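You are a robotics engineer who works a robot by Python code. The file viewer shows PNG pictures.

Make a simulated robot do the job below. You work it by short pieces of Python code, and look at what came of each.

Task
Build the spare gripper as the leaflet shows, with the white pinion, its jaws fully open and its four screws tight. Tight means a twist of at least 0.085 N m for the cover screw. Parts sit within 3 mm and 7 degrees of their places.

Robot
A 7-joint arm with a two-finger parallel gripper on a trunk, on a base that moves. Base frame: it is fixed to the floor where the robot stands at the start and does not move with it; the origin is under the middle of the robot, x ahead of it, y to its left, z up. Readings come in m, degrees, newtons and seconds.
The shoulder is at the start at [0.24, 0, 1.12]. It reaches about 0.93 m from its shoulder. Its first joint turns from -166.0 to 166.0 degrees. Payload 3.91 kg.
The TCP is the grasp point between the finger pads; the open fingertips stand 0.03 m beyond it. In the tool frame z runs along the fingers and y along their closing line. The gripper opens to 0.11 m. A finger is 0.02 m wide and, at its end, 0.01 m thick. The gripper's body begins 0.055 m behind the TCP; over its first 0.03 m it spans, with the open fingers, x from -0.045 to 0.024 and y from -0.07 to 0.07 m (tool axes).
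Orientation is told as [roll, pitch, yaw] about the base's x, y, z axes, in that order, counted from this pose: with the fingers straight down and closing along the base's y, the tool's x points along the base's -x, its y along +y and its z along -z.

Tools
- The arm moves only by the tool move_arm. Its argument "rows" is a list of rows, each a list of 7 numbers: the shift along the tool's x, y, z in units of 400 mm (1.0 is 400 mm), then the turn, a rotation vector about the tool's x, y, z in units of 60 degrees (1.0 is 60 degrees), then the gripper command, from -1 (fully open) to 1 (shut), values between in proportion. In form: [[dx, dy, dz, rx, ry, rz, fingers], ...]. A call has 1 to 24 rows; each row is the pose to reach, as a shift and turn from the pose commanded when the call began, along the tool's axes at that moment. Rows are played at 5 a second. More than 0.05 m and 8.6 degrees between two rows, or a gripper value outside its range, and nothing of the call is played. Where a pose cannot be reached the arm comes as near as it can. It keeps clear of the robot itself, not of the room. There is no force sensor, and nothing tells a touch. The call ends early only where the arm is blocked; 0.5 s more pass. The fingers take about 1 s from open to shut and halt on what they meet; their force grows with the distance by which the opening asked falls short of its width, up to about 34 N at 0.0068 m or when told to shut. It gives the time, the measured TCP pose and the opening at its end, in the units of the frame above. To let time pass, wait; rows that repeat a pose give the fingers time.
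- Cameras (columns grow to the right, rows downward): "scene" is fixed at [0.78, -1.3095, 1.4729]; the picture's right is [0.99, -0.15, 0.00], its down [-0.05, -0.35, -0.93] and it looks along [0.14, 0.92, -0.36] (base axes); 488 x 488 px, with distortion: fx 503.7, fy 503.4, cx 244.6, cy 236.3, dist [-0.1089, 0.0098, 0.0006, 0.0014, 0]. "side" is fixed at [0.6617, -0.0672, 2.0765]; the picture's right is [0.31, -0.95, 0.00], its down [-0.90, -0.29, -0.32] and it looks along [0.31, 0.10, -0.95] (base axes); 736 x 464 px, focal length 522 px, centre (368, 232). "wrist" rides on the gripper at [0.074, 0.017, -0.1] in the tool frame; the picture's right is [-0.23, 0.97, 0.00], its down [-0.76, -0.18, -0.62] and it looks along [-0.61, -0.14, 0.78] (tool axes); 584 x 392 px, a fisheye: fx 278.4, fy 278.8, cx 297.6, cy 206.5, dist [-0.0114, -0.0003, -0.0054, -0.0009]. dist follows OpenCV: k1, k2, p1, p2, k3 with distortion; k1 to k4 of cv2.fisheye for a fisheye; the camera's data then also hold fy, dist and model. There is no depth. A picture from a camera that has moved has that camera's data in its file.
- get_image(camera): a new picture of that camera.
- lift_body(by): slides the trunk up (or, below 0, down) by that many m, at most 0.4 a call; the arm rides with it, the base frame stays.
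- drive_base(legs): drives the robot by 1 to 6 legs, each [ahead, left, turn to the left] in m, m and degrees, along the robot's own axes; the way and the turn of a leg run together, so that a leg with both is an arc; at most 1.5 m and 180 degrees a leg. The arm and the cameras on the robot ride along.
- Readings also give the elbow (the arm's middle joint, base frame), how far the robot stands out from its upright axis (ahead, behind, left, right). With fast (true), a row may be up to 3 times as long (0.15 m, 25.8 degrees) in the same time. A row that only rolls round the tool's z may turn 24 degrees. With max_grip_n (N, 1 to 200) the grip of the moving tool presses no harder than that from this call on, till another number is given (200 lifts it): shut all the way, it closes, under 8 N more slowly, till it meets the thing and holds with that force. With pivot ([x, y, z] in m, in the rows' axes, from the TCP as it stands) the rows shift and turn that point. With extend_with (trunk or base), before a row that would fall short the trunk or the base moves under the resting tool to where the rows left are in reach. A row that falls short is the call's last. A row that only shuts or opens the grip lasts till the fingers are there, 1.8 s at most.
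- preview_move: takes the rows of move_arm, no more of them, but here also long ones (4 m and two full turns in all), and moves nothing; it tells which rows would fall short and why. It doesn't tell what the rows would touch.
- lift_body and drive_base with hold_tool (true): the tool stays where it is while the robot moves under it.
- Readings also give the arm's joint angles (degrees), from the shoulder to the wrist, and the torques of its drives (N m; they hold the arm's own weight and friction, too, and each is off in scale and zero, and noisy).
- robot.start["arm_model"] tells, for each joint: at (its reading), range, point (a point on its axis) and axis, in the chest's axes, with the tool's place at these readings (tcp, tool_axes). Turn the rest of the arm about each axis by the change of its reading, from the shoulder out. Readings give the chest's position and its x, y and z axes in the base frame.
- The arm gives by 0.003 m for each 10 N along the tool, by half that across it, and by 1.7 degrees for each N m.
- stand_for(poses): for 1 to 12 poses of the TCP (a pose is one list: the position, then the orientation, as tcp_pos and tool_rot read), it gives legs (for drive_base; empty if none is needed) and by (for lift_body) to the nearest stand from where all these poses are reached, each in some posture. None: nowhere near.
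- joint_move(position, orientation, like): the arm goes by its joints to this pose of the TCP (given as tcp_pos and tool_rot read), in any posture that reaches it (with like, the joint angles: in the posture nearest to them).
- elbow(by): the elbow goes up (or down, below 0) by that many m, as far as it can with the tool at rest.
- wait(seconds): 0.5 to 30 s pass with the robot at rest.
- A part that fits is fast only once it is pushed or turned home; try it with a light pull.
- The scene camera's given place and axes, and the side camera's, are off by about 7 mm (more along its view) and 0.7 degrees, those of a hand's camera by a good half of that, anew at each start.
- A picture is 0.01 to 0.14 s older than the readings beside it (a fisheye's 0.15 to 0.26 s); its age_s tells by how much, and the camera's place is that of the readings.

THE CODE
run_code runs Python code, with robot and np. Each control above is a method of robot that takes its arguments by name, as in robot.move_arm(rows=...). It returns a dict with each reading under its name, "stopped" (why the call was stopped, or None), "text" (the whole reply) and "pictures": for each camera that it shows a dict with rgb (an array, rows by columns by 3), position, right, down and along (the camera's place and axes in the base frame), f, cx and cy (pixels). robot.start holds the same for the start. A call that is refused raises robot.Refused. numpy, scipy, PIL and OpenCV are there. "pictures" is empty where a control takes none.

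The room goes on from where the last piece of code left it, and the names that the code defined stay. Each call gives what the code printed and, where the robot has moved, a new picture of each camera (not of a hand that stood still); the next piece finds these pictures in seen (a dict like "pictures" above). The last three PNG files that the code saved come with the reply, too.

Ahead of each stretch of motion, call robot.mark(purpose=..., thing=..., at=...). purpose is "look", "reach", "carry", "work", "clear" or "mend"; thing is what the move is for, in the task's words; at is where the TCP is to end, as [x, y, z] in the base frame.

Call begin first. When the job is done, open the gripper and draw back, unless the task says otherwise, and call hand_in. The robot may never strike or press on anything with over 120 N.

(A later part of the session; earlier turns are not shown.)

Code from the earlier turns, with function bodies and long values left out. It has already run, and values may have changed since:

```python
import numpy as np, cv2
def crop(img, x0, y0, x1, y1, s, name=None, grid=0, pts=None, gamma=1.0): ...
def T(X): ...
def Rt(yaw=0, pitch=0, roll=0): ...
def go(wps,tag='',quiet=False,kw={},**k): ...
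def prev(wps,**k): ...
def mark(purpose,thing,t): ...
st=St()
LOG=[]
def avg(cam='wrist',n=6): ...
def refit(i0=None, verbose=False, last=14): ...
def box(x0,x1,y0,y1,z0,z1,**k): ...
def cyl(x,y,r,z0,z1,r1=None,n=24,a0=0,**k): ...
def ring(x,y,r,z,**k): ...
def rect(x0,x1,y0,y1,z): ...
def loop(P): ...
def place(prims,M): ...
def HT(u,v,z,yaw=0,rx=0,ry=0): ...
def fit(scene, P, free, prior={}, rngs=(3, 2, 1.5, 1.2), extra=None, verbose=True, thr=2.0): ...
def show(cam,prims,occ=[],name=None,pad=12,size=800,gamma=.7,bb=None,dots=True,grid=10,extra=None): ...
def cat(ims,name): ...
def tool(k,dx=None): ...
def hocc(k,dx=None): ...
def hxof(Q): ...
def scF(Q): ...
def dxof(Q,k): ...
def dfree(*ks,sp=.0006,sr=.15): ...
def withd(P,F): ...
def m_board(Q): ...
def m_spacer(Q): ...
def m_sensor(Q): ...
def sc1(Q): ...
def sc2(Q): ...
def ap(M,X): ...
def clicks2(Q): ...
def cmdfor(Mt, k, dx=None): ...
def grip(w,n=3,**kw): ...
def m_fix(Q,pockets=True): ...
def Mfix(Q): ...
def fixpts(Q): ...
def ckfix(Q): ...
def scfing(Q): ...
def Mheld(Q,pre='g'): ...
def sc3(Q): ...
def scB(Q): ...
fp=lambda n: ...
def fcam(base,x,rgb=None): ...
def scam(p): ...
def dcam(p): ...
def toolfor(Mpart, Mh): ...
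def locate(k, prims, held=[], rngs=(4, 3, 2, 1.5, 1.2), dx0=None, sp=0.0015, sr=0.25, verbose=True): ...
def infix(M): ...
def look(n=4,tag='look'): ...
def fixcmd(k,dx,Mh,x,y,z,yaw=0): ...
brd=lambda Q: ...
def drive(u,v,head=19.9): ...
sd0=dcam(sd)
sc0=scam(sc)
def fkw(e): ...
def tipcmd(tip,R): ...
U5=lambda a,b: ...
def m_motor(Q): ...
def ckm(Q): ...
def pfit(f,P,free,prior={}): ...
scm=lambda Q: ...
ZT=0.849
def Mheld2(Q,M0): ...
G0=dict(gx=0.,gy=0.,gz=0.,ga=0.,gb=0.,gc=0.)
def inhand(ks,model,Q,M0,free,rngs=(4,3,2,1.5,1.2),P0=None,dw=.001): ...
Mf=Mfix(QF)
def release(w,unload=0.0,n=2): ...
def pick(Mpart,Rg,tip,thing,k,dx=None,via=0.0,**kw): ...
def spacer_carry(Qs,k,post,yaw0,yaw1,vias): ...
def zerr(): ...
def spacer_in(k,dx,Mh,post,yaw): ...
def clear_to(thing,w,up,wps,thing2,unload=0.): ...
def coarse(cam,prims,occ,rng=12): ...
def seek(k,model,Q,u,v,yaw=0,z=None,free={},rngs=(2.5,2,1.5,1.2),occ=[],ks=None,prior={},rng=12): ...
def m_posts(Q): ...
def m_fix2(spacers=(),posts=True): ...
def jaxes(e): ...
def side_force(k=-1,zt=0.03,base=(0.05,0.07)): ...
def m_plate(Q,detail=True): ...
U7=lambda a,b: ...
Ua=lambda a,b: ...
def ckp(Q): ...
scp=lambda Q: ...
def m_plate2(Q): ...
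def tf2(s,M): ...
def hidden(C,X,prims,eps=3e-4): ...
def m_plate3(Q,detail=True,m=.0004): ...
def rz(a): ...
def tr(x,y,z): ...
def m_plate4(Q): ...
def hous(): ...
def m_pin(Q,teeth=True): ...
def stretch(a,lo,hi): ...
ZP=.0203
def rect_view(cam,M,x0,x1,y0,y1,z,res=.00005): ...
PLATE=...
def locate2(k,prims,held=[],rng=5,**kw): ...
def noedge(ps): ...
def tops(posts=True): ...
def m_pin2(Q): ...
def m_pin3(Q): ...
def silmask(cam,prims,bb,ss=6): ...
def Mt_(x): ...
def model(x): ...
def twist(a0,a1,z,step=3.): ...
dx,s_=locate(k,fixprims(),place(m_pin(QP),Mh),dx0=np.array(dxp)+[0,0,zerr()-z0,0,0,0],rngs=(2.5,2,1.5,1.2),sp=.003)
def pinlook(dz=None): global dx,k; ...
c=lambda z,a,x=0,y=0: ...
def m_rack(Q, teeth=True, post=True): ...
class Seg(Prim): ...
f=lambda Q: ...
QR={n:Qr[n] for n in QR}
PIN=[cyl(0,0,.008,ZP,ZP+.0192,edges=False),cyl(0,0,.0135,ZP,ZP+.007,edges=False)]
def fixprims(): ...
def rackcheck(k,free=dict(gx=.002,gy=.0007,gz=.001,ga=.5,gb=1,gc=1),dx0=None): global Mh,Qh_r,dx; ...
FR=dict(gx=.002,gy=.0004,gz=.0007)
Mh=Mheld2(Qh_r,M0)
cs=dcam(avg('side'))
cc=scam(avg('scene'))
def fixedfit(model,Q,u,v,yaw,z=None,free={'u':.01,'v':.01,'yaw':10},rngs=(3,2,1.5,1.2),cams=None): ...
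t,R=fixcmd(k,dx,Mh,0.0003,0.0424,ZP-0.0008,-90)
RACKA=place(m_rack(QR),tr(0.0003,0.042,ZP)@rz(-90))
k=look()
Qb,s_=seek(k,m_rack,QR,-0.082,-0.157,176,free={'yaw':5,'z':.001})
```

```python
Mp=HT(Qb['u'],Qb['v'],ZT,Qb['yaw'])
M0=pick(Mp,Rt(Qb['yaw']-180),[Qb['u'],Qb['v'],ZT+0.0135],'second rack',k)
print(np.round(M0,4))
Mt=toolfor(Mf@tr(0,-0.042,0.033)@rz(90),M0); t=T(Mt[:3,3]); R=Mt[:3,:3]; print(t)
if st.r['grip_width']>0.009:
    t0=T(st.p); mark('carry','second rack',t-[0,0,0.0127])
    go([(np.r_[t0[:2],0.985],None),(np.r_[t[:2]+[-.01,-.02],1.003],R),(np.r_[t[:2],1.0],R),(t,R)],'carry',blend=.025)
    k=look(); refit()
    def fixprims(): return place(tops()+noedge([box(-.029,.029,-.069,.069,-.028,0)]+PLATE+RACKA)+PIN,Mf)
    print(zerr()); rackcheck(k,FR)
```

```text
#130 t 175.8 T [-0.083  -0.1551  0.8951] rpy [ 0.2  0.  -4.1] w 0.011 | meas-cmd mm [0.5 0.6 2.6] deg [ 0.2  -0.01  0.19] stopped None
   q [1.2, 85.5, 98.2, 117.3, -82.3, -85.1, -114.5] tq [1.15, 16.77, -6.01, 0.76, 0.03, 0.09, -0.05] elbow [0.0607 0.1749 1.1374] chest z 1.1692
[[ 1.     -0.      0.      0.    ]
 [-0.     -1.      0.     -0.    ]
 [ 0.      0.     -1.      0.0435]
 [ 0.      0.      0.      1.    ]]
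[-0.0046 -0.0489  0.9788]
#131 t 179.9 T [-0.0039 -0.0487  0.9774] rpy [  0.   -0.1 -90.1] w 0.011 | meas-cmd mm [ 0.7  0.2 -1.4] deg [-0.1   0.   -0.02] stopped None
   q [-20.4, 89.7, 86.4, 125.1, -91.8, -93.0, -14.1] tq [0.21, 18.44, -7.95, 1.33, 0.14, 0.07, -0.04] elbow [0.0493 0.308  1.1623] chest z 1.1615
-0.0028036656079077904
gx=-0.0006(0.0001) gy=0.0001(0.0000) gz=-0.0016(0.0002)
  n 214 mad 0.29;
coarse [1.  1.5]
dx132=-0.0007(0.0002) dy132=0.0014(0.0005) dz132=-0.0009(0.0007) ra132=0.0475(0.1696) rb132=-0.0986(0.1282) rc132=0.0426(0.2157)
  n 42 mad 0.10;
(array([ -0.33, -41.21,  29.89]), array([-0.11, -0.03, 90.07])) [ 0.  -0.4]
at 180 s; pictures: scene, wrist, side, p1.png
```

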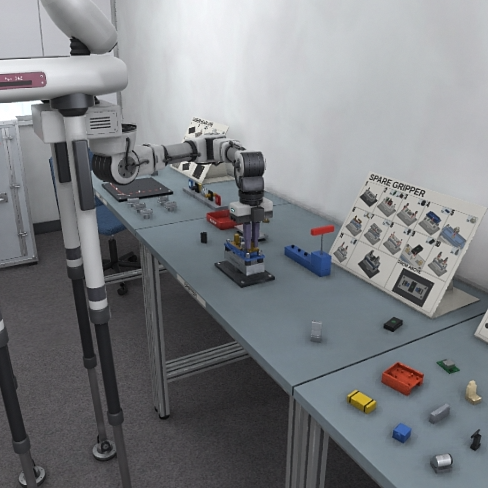

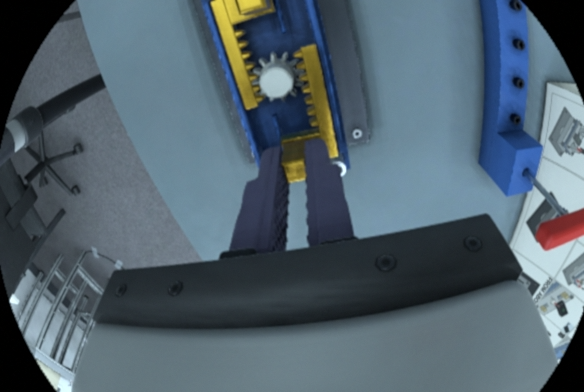

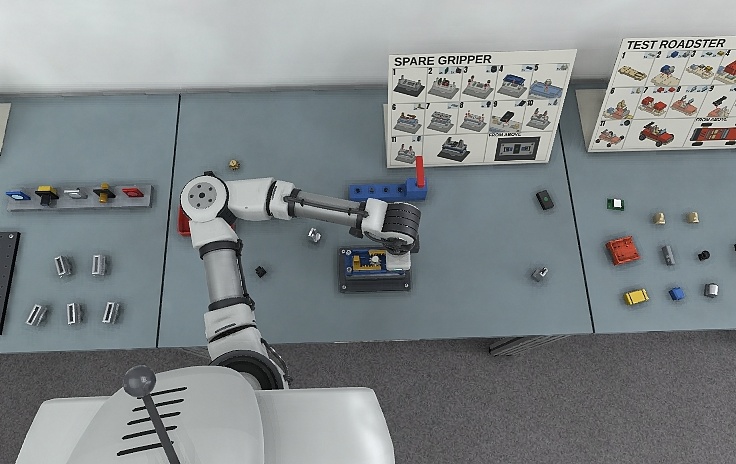

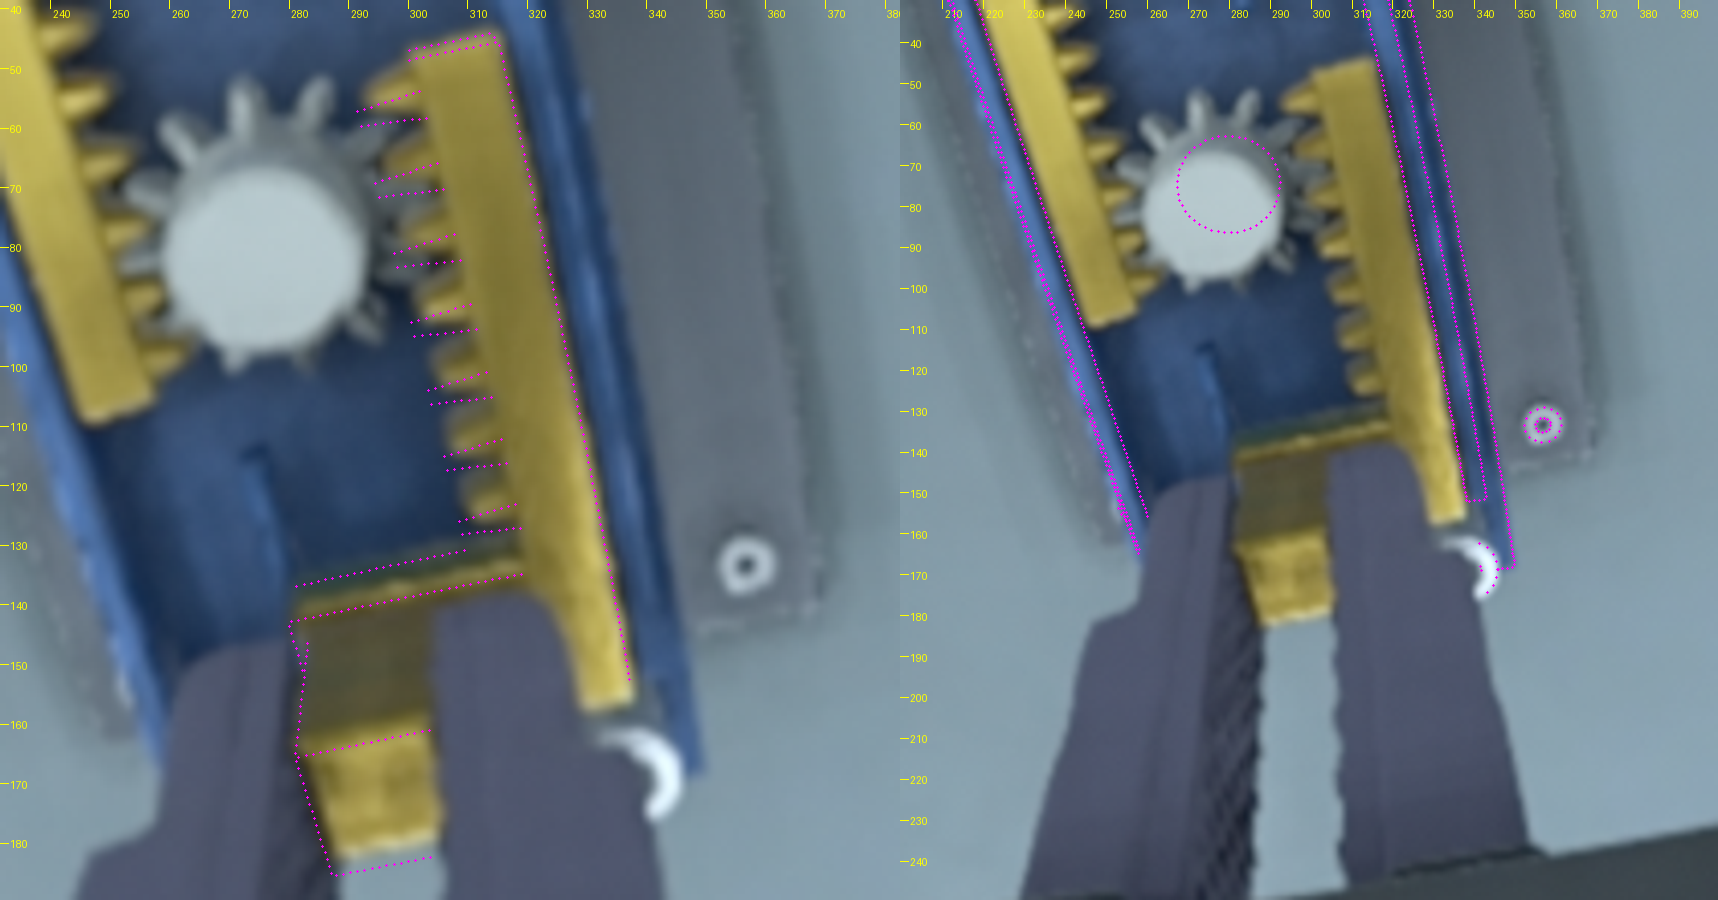

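```python
print([ (p.b[:,2].min(),p.t[:,2].max(),p.use,p.edges,len(p.b)) for p in PIN])
for P0 in [dict(gx=.001,gz=-.002),dict(gx=.0015,gz=0),dict(gx=.001,gz=-.001)]:
    Q_,s1=inhand([k],m_rack,QR,M0,dict(gx=.002,gy=.0004,gz=.002),rngs=(2.5,2,1.5,1.2),P0=P0)
Qh_r=Q_; Mh=Mheld2(Q_,M0)
a=show(*s1[0],size=900,pad=5)
HUB=[cyl(0,0,.008,ZP+.008,ZP+.019,use='t')]
pr=place(tops()+PLATE+RACKA+HUB,Mf)
dx,s_=locate2(k,pr,place(m_rack(QR),Mh),sp=.002)
print(infix(tool(k,dx)@Mh))
cat([a,show(*s_,size=900,bb=[190,0,390,200])],'p1.png')
```

```text
[(np.float64(0.0203), np.float64(0.03949999999999999), 'btv', False, 24), (np.float64(0.0203), np.float64(0.027299999999999998), 'btv', False, 24)]
gx=0.0005(0.0001) gy=0.0000(0.0000) gz=-0.0024(0.0002)
  n 222 mad 0.20;
gx=0.0005(0.0001) gy=0.0000(0.0000) gz=-0.0024(0.0002)
  n 223 mad 0.19;
gx=0.0005(0.0001) gy=0.0000(0.0000) gz=-0.0024(0.0002)
  n 221 mad 0.20;
coarse [-0.5  0. ]
dx132=-0.0001(0.0001) dy132=-0.0003(0.0001) dz132=-0.0037(0.0001) ra132=0.0112(0.0929) rb132=0.3072(0.1029) rc132=0.2009(0.0400)
  n 914 mad 0.43;
(array([  0.03, -41.85,  26.23]), array([ 0.3 ,  0.  , 90.23]))
at 180 s; pictures: p1.png
```

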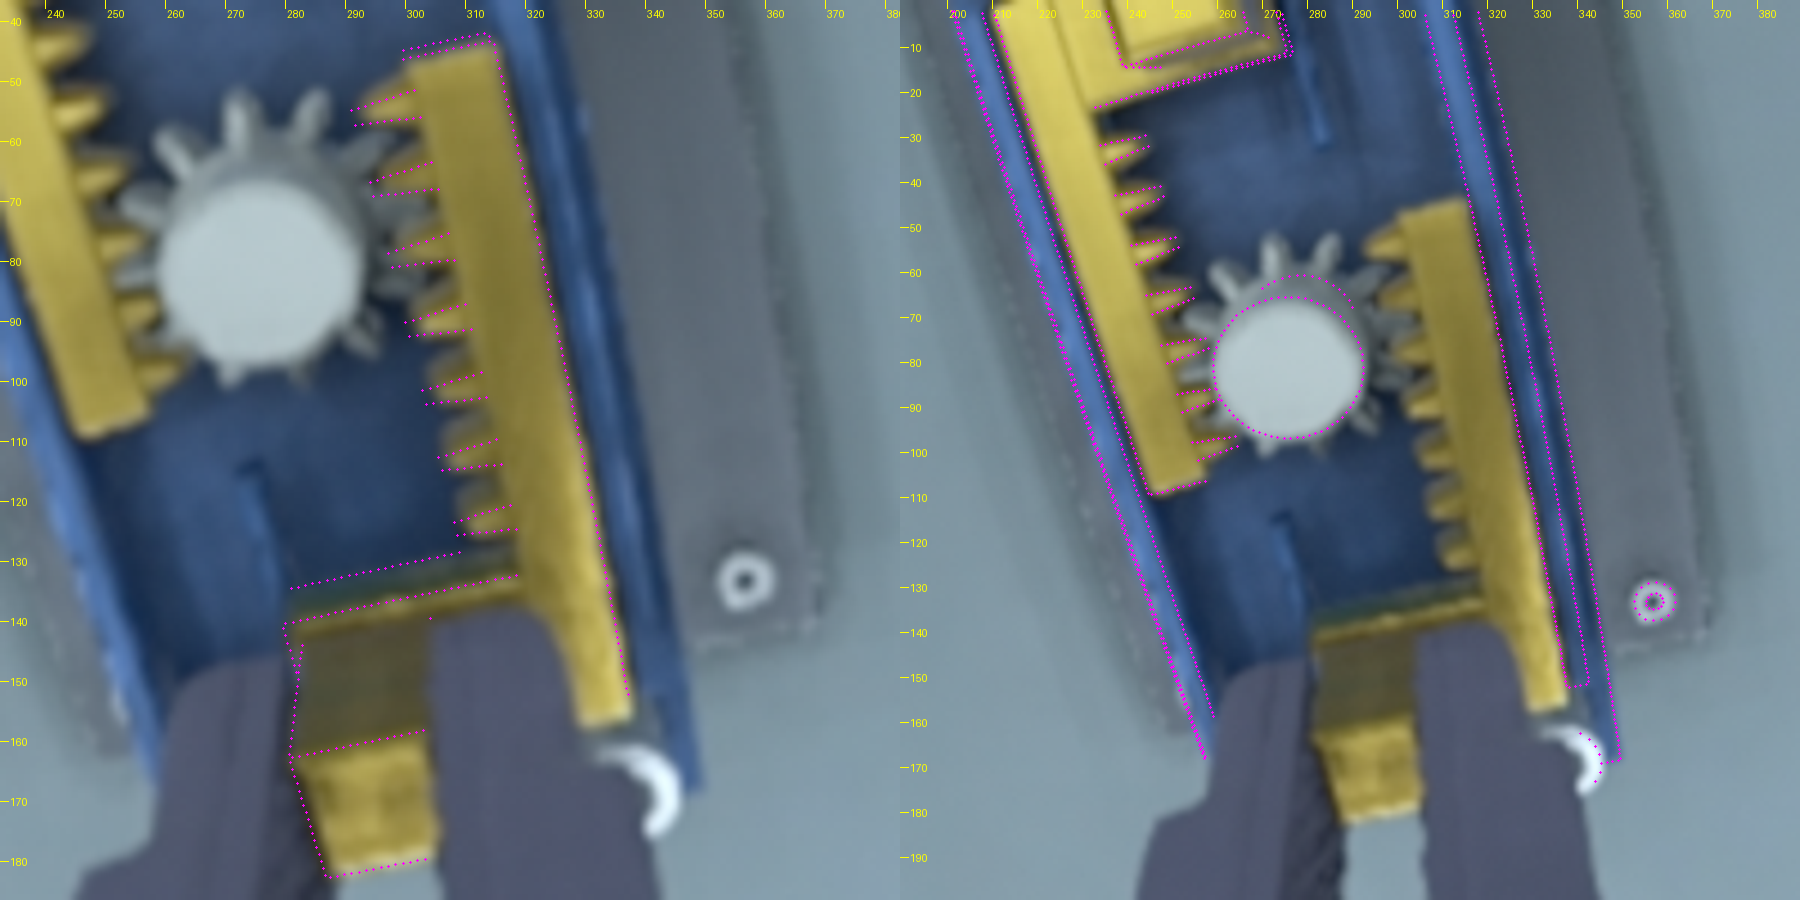

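```python
t,R=fixcmd(k,dx,Mh,-0.0002,-0.0420,ZP-0.0006,90); print(t,T(st.p))
go([(t,R)],'rack',acc=0.002); LOG[-1]['contact']=True
k=look(); LOG[-1]['contact']=True; print(zerr(),side_force())
def chk(model,Q,pr,free,bb=[190,0,390,200],P0=None,dx0=None,sp=.003):
    global Qh_r,Mh,dx
    Qh_r,s1=inhand([k],model,Q,M0,free,rngs=(2.5,2,1.5,1.2),P0=P0); Mh=Mheld2(Qh_r,M0)
    if dx0 is None: dx,s_=locate2(k,pr,place(model(Q),Mh),sp=sp)
    else: dx,s_=locate(k,pr,place(model(Q),Mh),dx0=dx0,rngs=(3,2,1.5,1.2),sp=sp)
    print(infix(tool(k,dx)@Mh),side_force(),'zerr',round(zerr()*1000,1))
    cat([show(*s1[0],size=900,pad=5),show(*s_,size=900,bb=bb)],'p1.png')
gs=lambda:{n:Qh_r[n] for n in G0}
chk(m_rack,QR,pr,dict(gx=.002,gy=.0004,gz=.002),P0=gs(),dx0=dx)
```

```text
[-0.0047 -0.049   0.9716] [-0.0042 -0.0489  0.9782]
#133 t 181.9 T [-0.0037 -0.0498  0.9738] rpy [  0.   -0.2 -90. ] w 0.011 | meas-cmd mm [ 1.  -0.8  2.2] deg [-0.19  0.31  0.28] stopped None
   q [-20.4, 89.2, 87.0, 125.1, -91.1, -92.7, -14.2] tq [0.99, 19.5, -7.48, 0.41, 0.11, -0.03, 0.0] elbow [0.0509 0.3107 1.1584] chest z 1.1611
0.0011506392036936264 [-0.2 -0.3]
gx=0.0004(0.0001) gy=0.0000(0.0000) gz=-0.0026(0.0002)
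  n 222 mad 0.20;
dx134=0.0002(0.0001) dy134=-0.0007(0.0001) dz134=-0.0010(0.0001) ra134=-0.1381(0.0878) rb134=0.4379(0.1051) rc134=0.3713(0.0373)
  n 924 mad 0.39;
(array([ -0.02, -42.5 ,  22.28]), array([ 0.13,  0.15, 90.17])) [-0.2 -0.3] zerr 1.2
at 182 s; pictures: scene, wrist, side, p1.png
```

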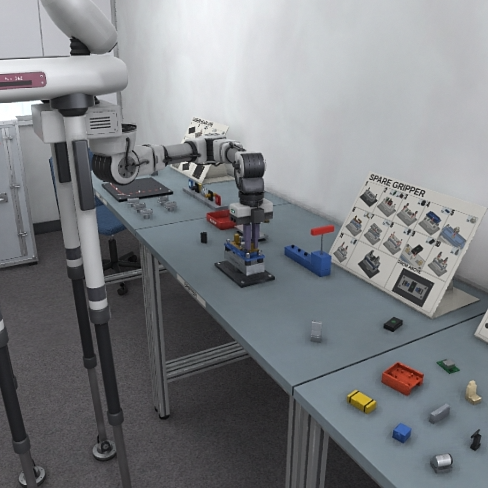

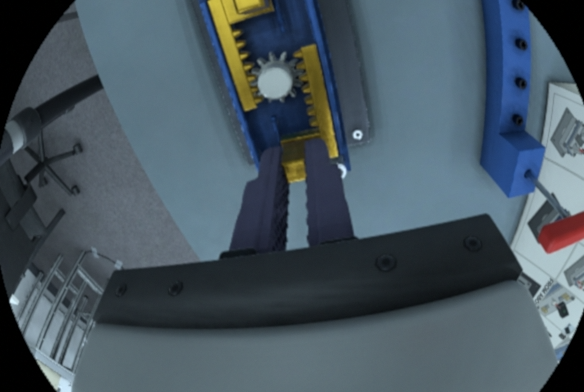

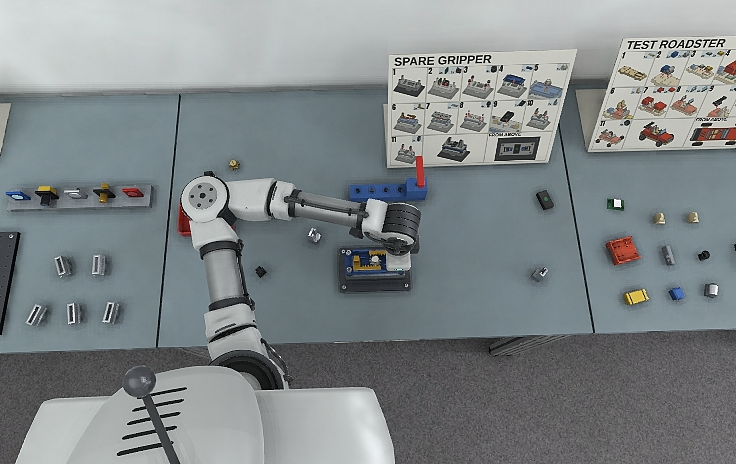

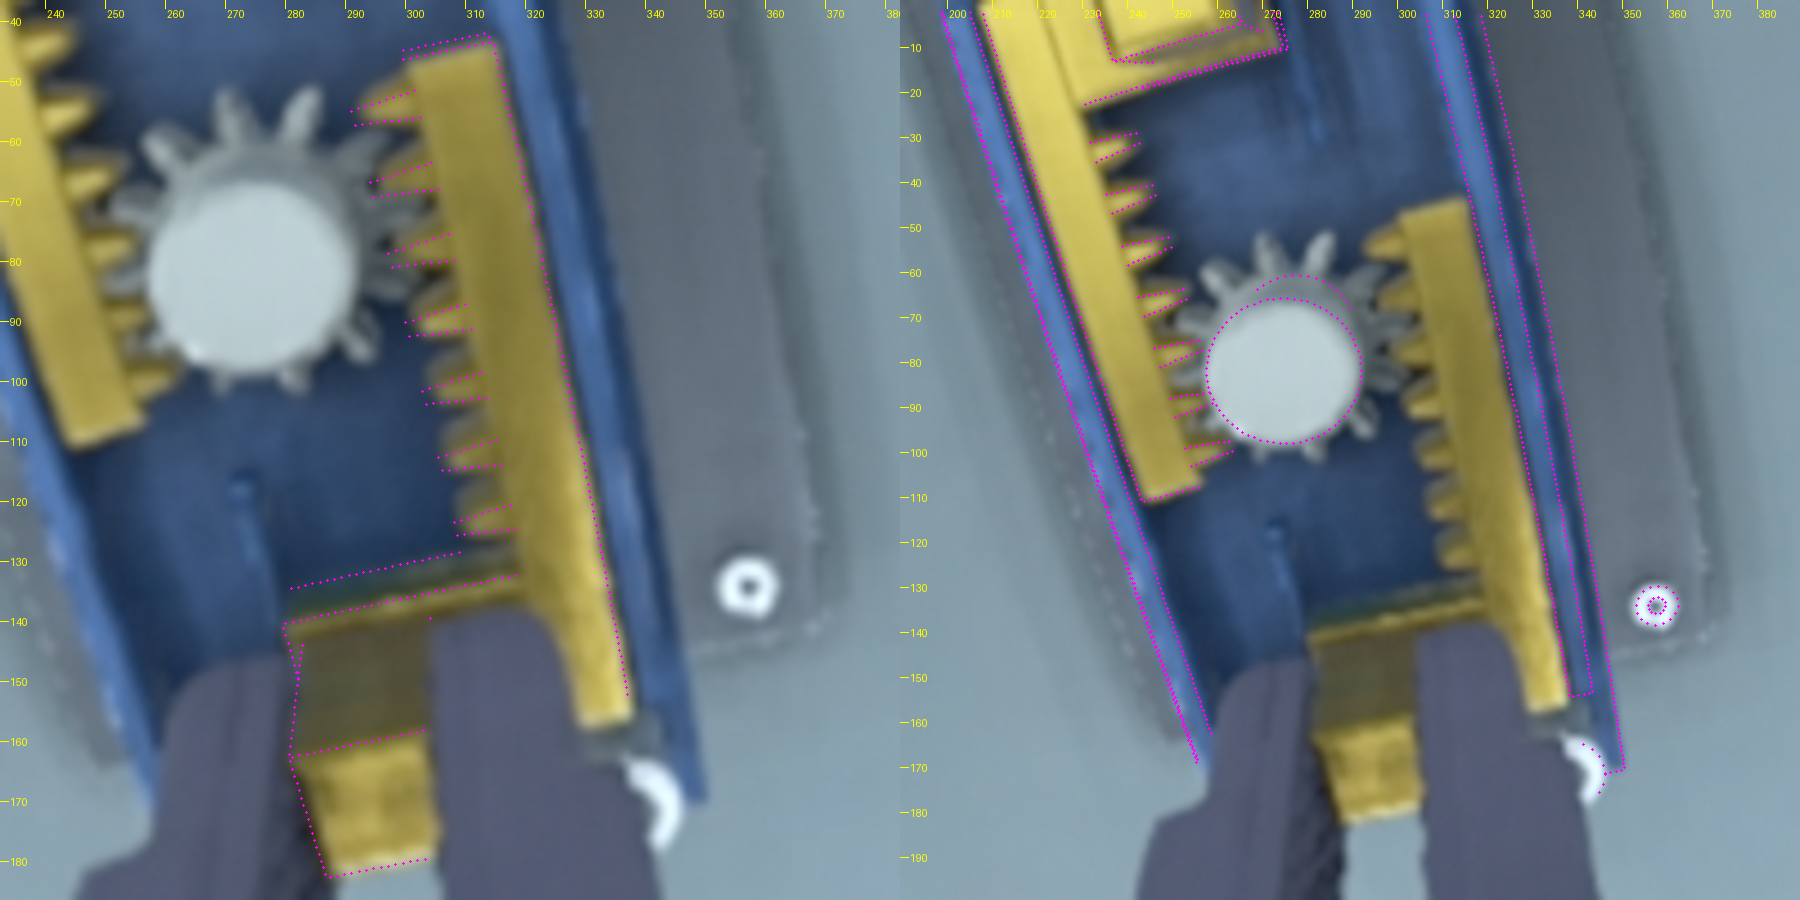

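```python
t,R=fixcmd(k,dx,Mh,-0.0001,-0.0421,ZP-0.0008,90); print(t,T(st.p))
go([(t,R)],'rack',acc=0.002); LOG[-1]['contact']=True
k=look(); LOG[-1]['contact']=True
chk(m_rack,QR,pr,dict(gx=.002,gy=.0004,gz=.002),P0=gs(),dx0=dx)
cs=dcam(avg('side')); cc=scam(avg('scene'))
a=crop(cs['rgb'],230,170,330,260,9,grid=10); b=crop(cc['rgb'],190,200,290,290,9,grid=10); cat([a,b],'p2.png')
a=crop(sd0['rgb'],230,170,330,260,9,grid=10); b=crop(sc0['rgb'],190,200,290,290,9,grid=10); cat([a,b],'p3.png')
```

```text
[-0.0049 -0.0488  0.9689] [-0.0047 -0.049   0.9716]
#135 t 183.1 T [-0.0052 -0.0498  0.9707] rpy [  0.6   0.  -90.5] w 0.011 | meas-cmd mm [-0.3 -1.1  1.8] deg [-0.14 -0.16 -0.05] stopped None
   q [-20.1, 89.3, 87.5, 125.5, -90.3, -92.7, -14.4] tq [-0.48, 18.35, -7.44, 0.61, 0.13, 0.02, 0.14] elbow [0.0531 0.3085 1.1584] chest z 1.1611
gx=0.0004(0.0001) gy=0.0000(0.0000) gz=-0.0025(0.0002)
  n 225 mad 0.21;
dx136=-0.0005(0.0001) dy136=-0.0011(0.0001) dz136=-0.0012(0.0001) ra136=0.0470(0.0787) rb136=-0.2701(0.0991) rc136=0.1598(0.0359)
  n 956 mad 0.40;
(array([ -0.31, -42.35,  19.39]), array([-0.71, -0.19, 89.79])) [-0.7 -0. ] zerr 1.0
at 184 s; pictures: scene, wrist, side, p1.png, p2.png, p3.png
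```

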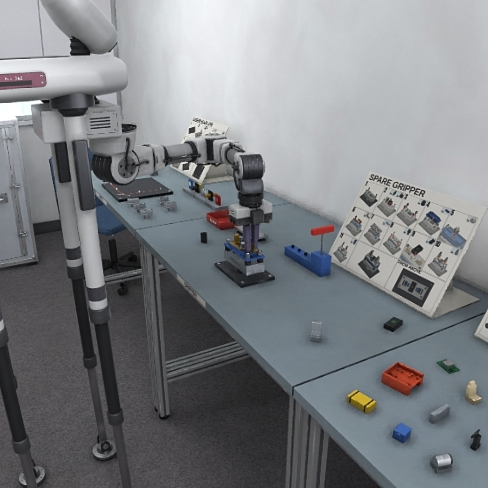

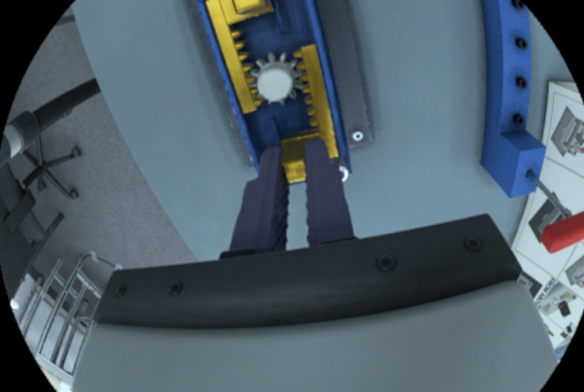

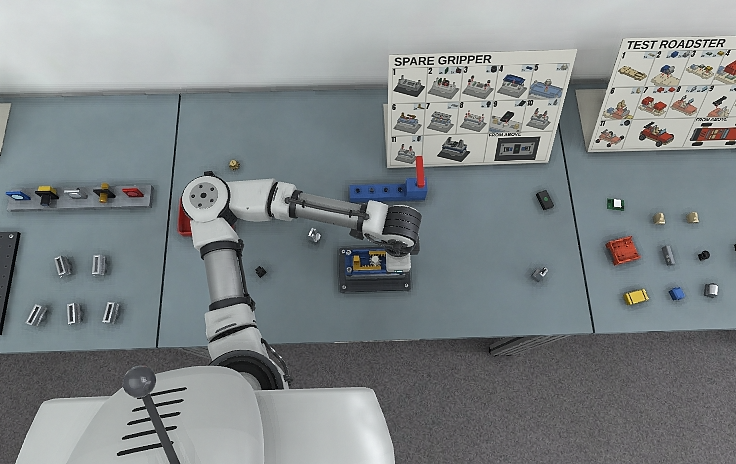

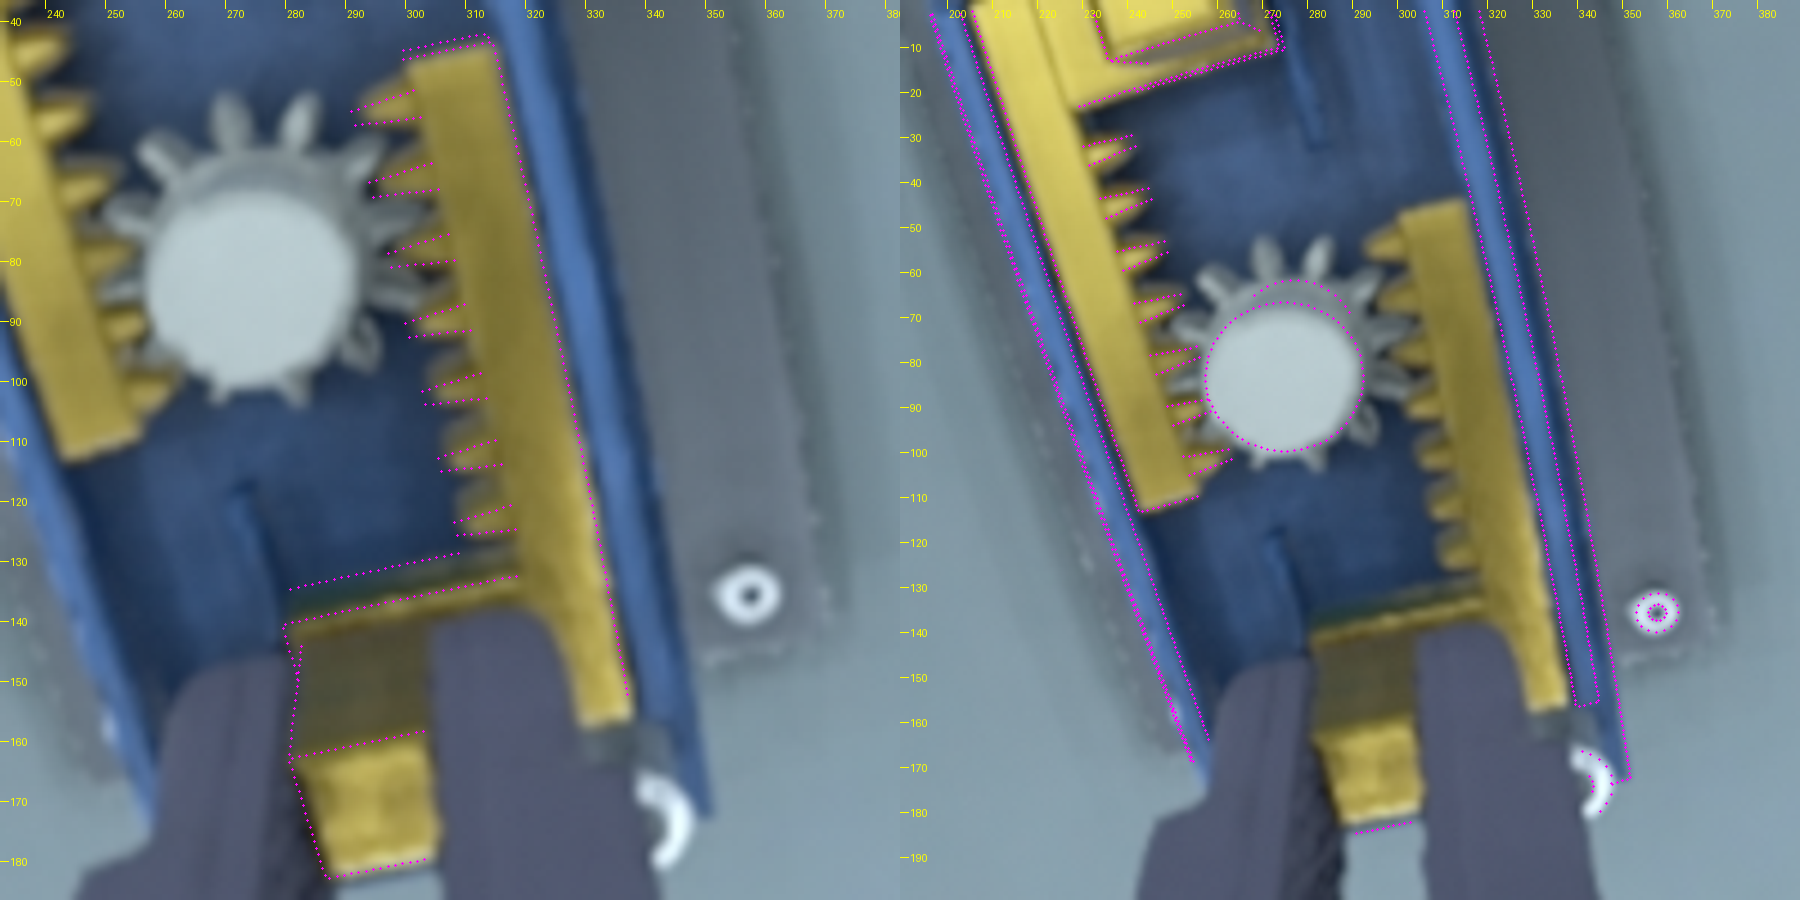

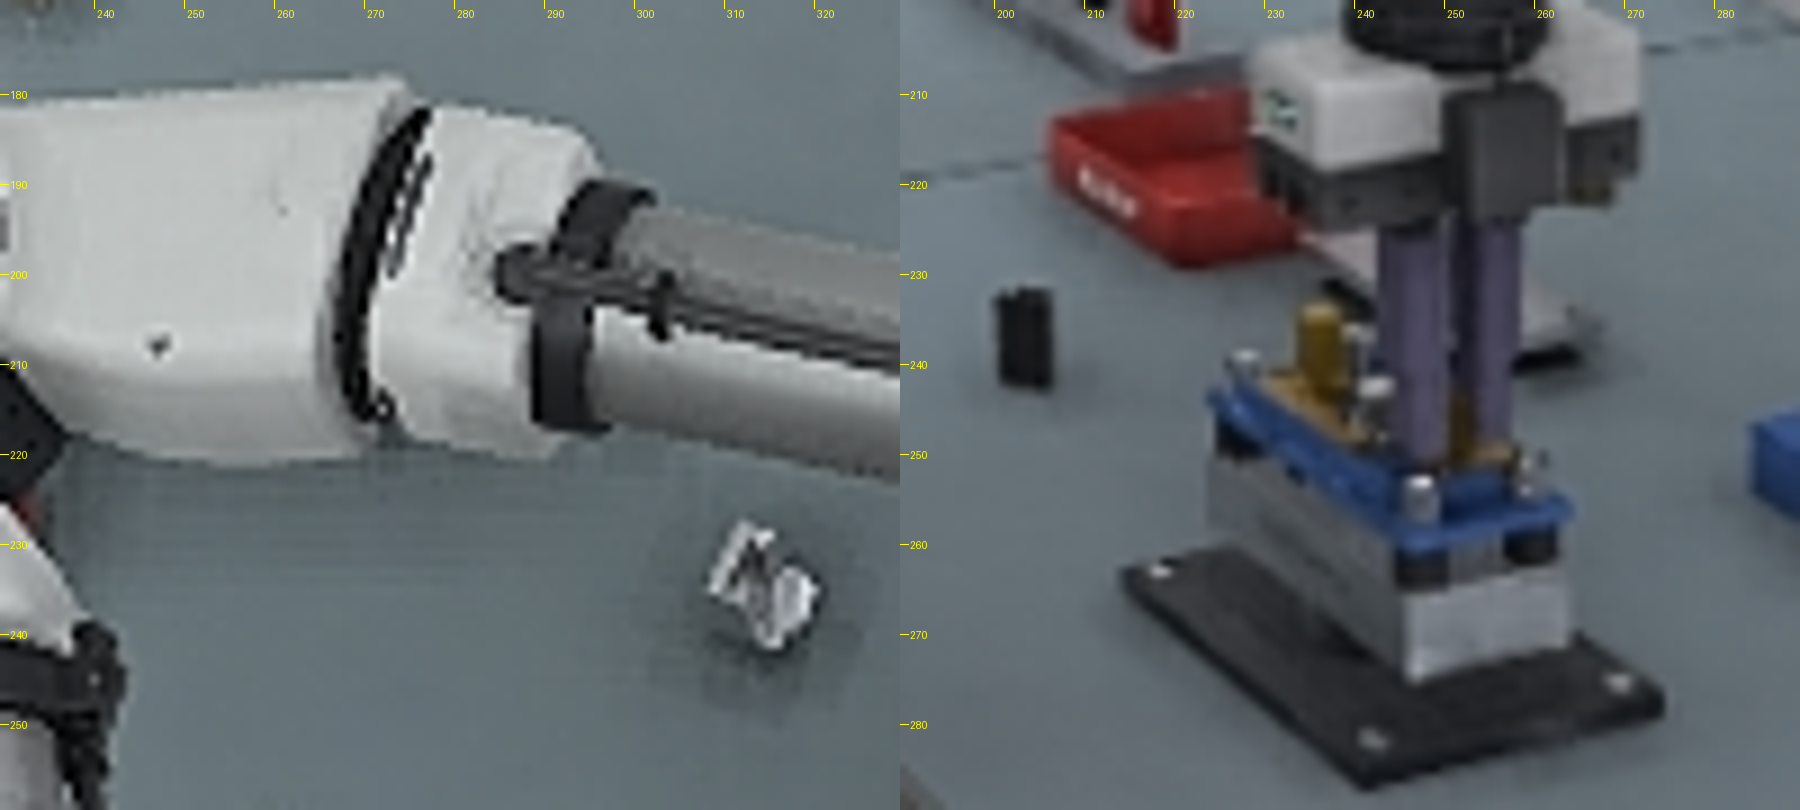

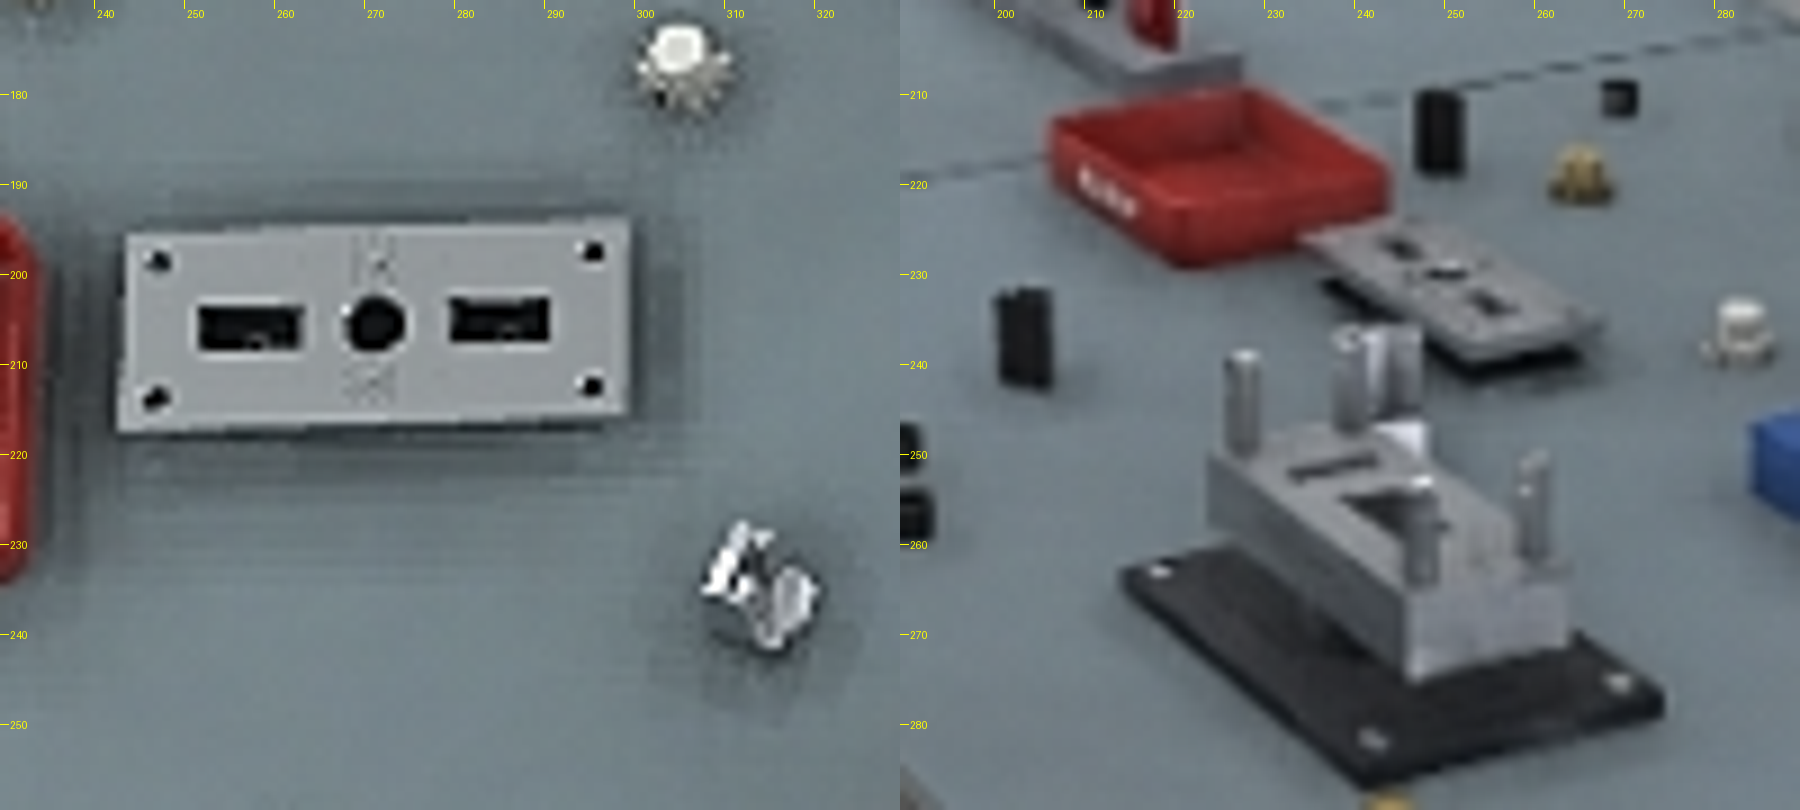

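```python
QC=dict(cL=.069,cW=.029,ct=.004,ch=.0033,cc=.0088,s0=.019,s1=.048,sw=.0075,pu=.015,pr=.002,ph=.005)
def m_cover(Q,pins=True,m=.0004,det=True):
    # origin: centre of the bottom face, x along the length
    t=Q['ct']; b=box(-Q['cL'],Q['cL'],-Q['cW'],Q['cW'],0,t); o=[b]
    b.holes=[([x,y,t],Q['ch']-m) for x in(-.06,.06) for y in(-.02,.02)]+[([0,0,t],Q['cc']-m)]
    if det:
        o+=[ring(x,y,Q['ch'],t,n=16) for x in(-.06,.06) for y in(-.02,.02)]+[ring(0,0,Q['cc'],t)]
        o+=[rect(Q['s0'],Q['s1'],-Q['sw'],Q['sw'],t),rect(-Q['s1'],-Q['s0'],-Q['sw'],Q['sw'],t)]
    if pins: o+=[cyl(0,s*Q['pu'],Q['pr'],t,t+Q['ph'],n=12,use='tv') for s in(-1,1)]
    return o
Qc,s_=fixedfit(lambda Q:m_cover(Q,pins=False),QC,0.165,0.246,-90,z=0.858,free={'u':.01,'v':.01,'yaw':5,'z':.01,'cL':.002,'cW':.002,'s0':.002,'s1':.002,'sw':.001,'cc':.001},cams=(sd0,sc0))
cat([show(*x,size=700) for x in s_],'p1.png')
```

```text
u=0.1649(0.0002) v=0.2454(0.0002) yaw=-89.8802(0.1888) z=0.8615(0.0004) cL=0.0698(0.0003) cW=0.0290(0.0002) s0=0.0200(0.0010) s1=0.0485(0.0010) sw=0.0066(0.0003) cc=0.0084(0.0003)
  n 253 mad 0.18;  n 145 mad 0.50;
at 184 s; pictures: p1.png
```

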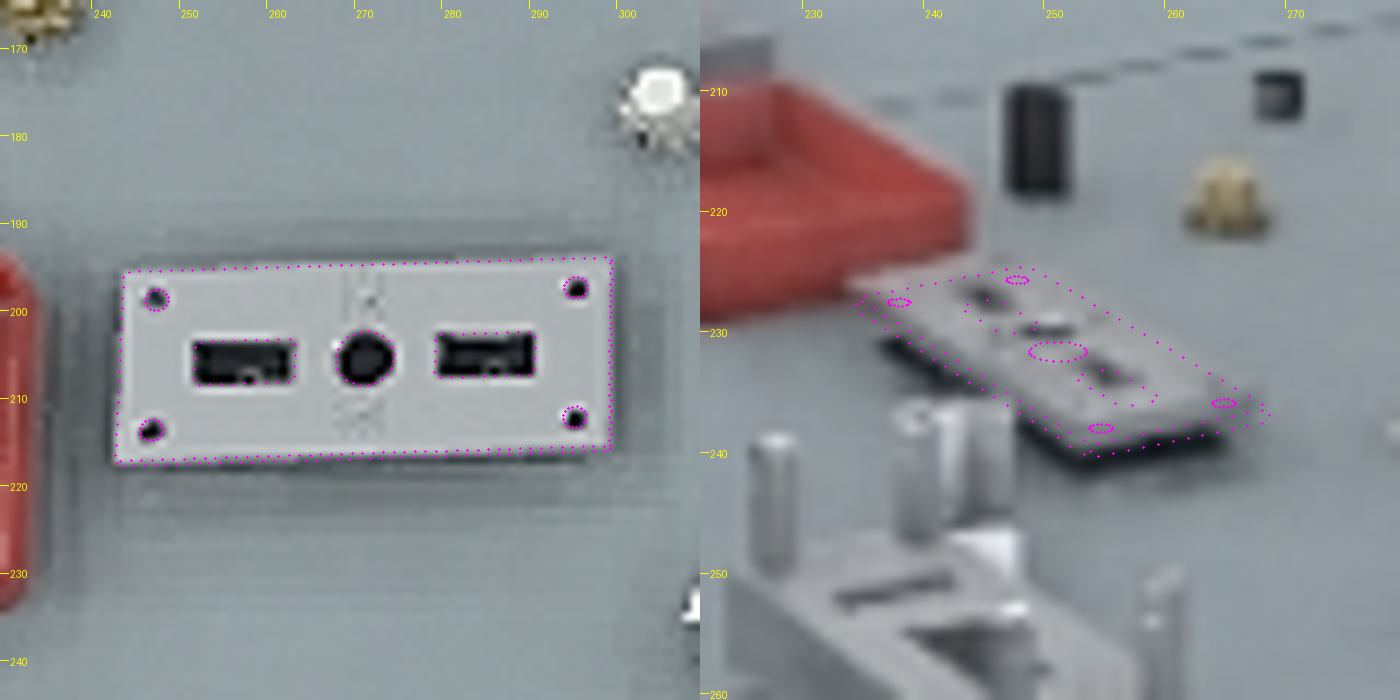

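```python
RACKB=place(m_rack(QR),tr(-0.0003,-0.042,ZP)@rz(90))
wps=[([0.163,0.245,0.975],Rt(-90),0.08),([0.163,0.245,0.93],Rt(-90),0.08)]
prev([(T(st.p)+[0,0,.04],None)]+wps)
clear_to('second rack',0.024,0.04,wps,'cover')
k=look(); refit()
Qc,s_=seek(k,m_cover,QC,0.163,0.245,-90,z=0.867,free={'yaw':3,'z':.005})
show(*s_[0],name='p1.png',size=1000)
```

```text
13 rows; every row is in reach
#138 t 187.6 T [0.163  0.2445 0.93  ] rpy [ -0.1   0.1 -90. ] w 0.0804 | meas-cmd mm [-0.  -0.5  0. ] deg [0.1 0.1 0. ] stopped None
   q [-59.1, 84.6, 89.8, 111.5, -85.1, -92.4, 38.3] tq [0.88, 21.98, -7.9, 1.22, 0.0, 0.07, -0.04] elbow [-0.0864  0.5012  1.1232] chest z 1.1582
coarse [-5.5  1.5]
u=0.1594(0.0000) v=0.2445(0.0000) yaw=-89.9491(0.0338) z=0.8662(0.0001)
  n 688 mad 0.18;
at 188 s; pictures: scene, wrist, side, p1.png
```

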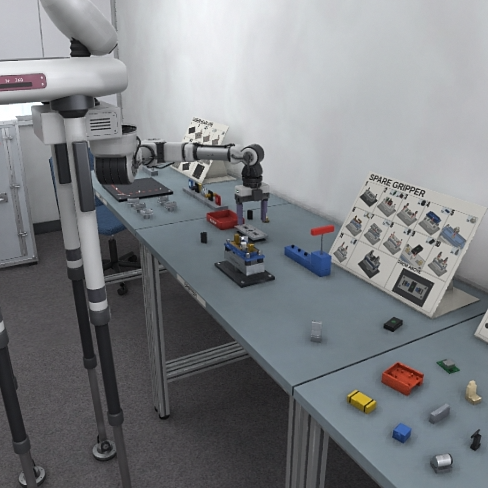

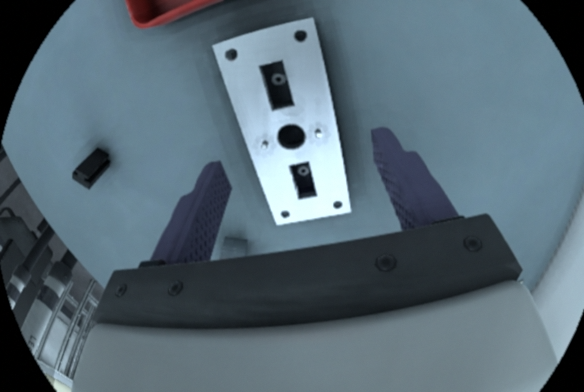

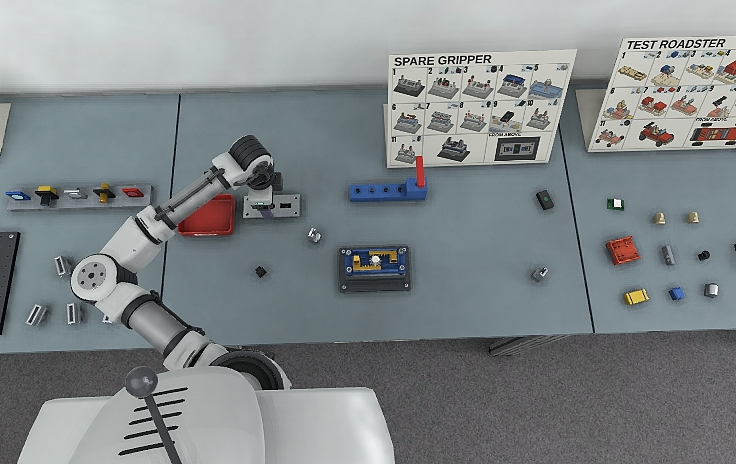

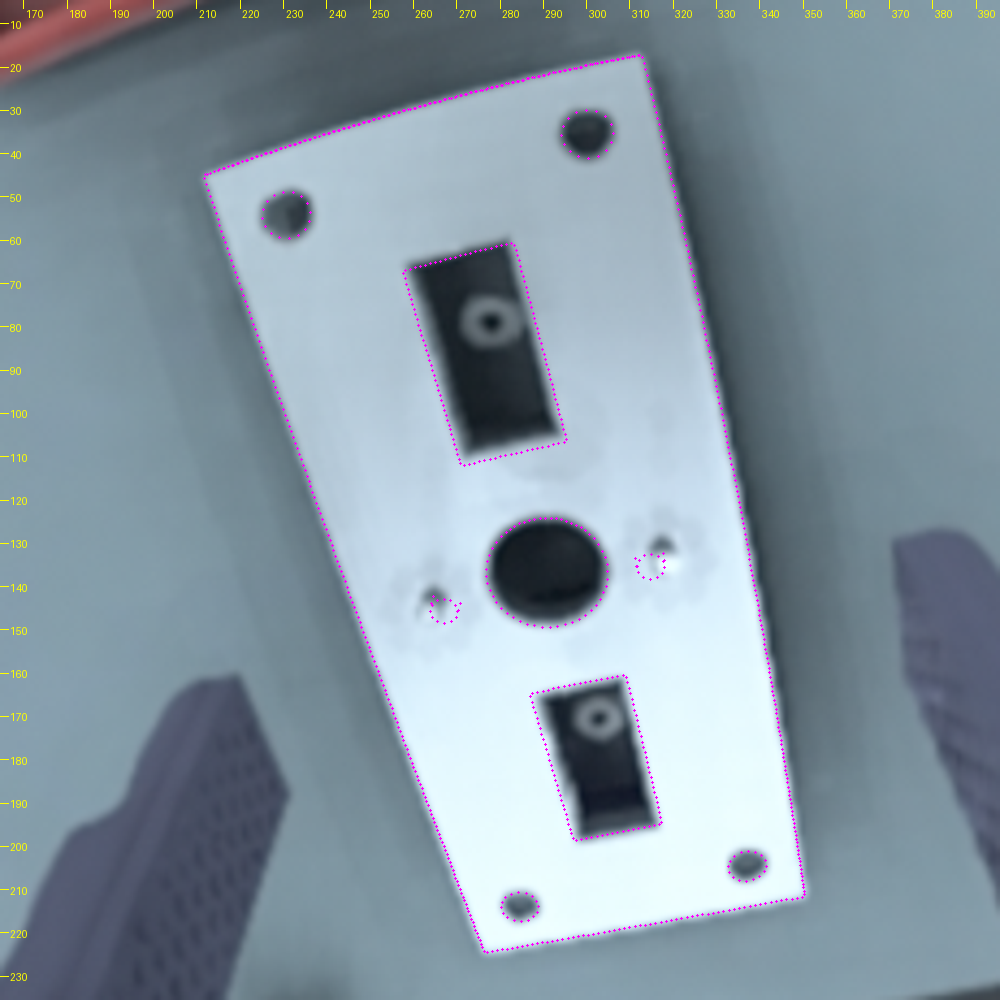

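```python
Q2={**QC,'pu':.017,'s0':.020,'sw':.007}
Qc,s_=seek(k,m_cover,Q2,Qc['u'],Qc['v'],Qc['yaw'],z=Qc['z'],free={'yaw':3,'z':.003,'s0':.001,'s1':.001,'sw':.001,'cc':.001,'ch':.0005,'pu':.002,'ph':.003,'cL':.0005,'cW':.0005},rng=0)
show(*s_[0],name='p2.png',size=900)
crop(LOG[k]['pics']['wrist']['rgb'],250,115,335,165,14,'p3.png',grid=10,gamma=2.5)
QC={n:Qc[n] for n in QC}
Mp=HT(Qc['u'],Qc['v'],Qc['z'],Qc['yaw'])
M0=pick(Mp,Rt(Qc['yaw']),[Qc['u'],Qc['v'],Qc['z']-0.004],'cover',k)
print(np.round(M0,4))
Mt=toolfor(Mf@tr(0,0,0.056)@rz(-90),M0); t=T(Mt[:3,3]); R=Mt[:3,:3]; print(t)
if st.r['grip_width']>0.05:
    t0=T(st.p); mark('carry','cover',t-[0,0,0.0237])
    go([(np.r_[t0[:2],0.96],None),(np.r_[t[:2]+[.04,.06],1.005],R),(np.r_[t[:2],1.0],R),(t,R)],'carry',blend=.04)
    k=look(); refit()
```

```text
u=0.1594(0.0000) v=0.2444(0.0001) yaw=-89.9376(0.0301) z=0.8659(0.0002) s0=0.0197(0.0001) s1=0.0488(0.0001) sw=0.0070(0.0000) cc=0.0091(0.0001) ch=0.0036(0.0001) pu=0.0171(0.0001) ph=0.0065(0.0003) cL=0.0690(0.0001) cW=0.0290(0.0000)
  n 725 mad 0.10;
#141 t 190.5 T [0.1596 0.2438 0.8936] rpy [ -0.1   0.1 -90. ] w 0.058 | meas-cmd mm [ 0.2 -0.6  1.7] deg [ 0.1   0.1  -0.06] stopped None
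   q [-59.6, 81.6, 93.3, 111.4, -81.1, -90.2, 38.5] tq [0.67, 21.0, -7.57, 1.42, 0.07, -0.02, -0.03] elbow [-0.0896  0.5036  1.1007] chest z 1.1582
[[-1.     0.     0.     0.   ]
 [-0.     1.     0.    -0.   ]
 [ 0.     0.    -1.     0.026]
 [ 0.     0.     0.     1.   ]]
[-0.0045 -0.0069  0.9843]
#142 t 193.3 T [-0.0048 -0.0078  0.9835] rpy [ -0.1   0.1 -90. ] w 0.0578 | meas-cmd mm [-0.3 -0.9 -0.8] deg [0.1  0.1  0.08] stopped None
   q [-27.0, 86.8, 83.8, 129.7, -91.7, -96.9, -12.1] tq [0.46, 18.0, -7.62, 0.7, 0.07, 0.11, 0.05] elbow [0.041  0.349  1.1448] chest z 1.1618
at 194 s; pictures: scene, wrist, side, p2.png, p3.png
```

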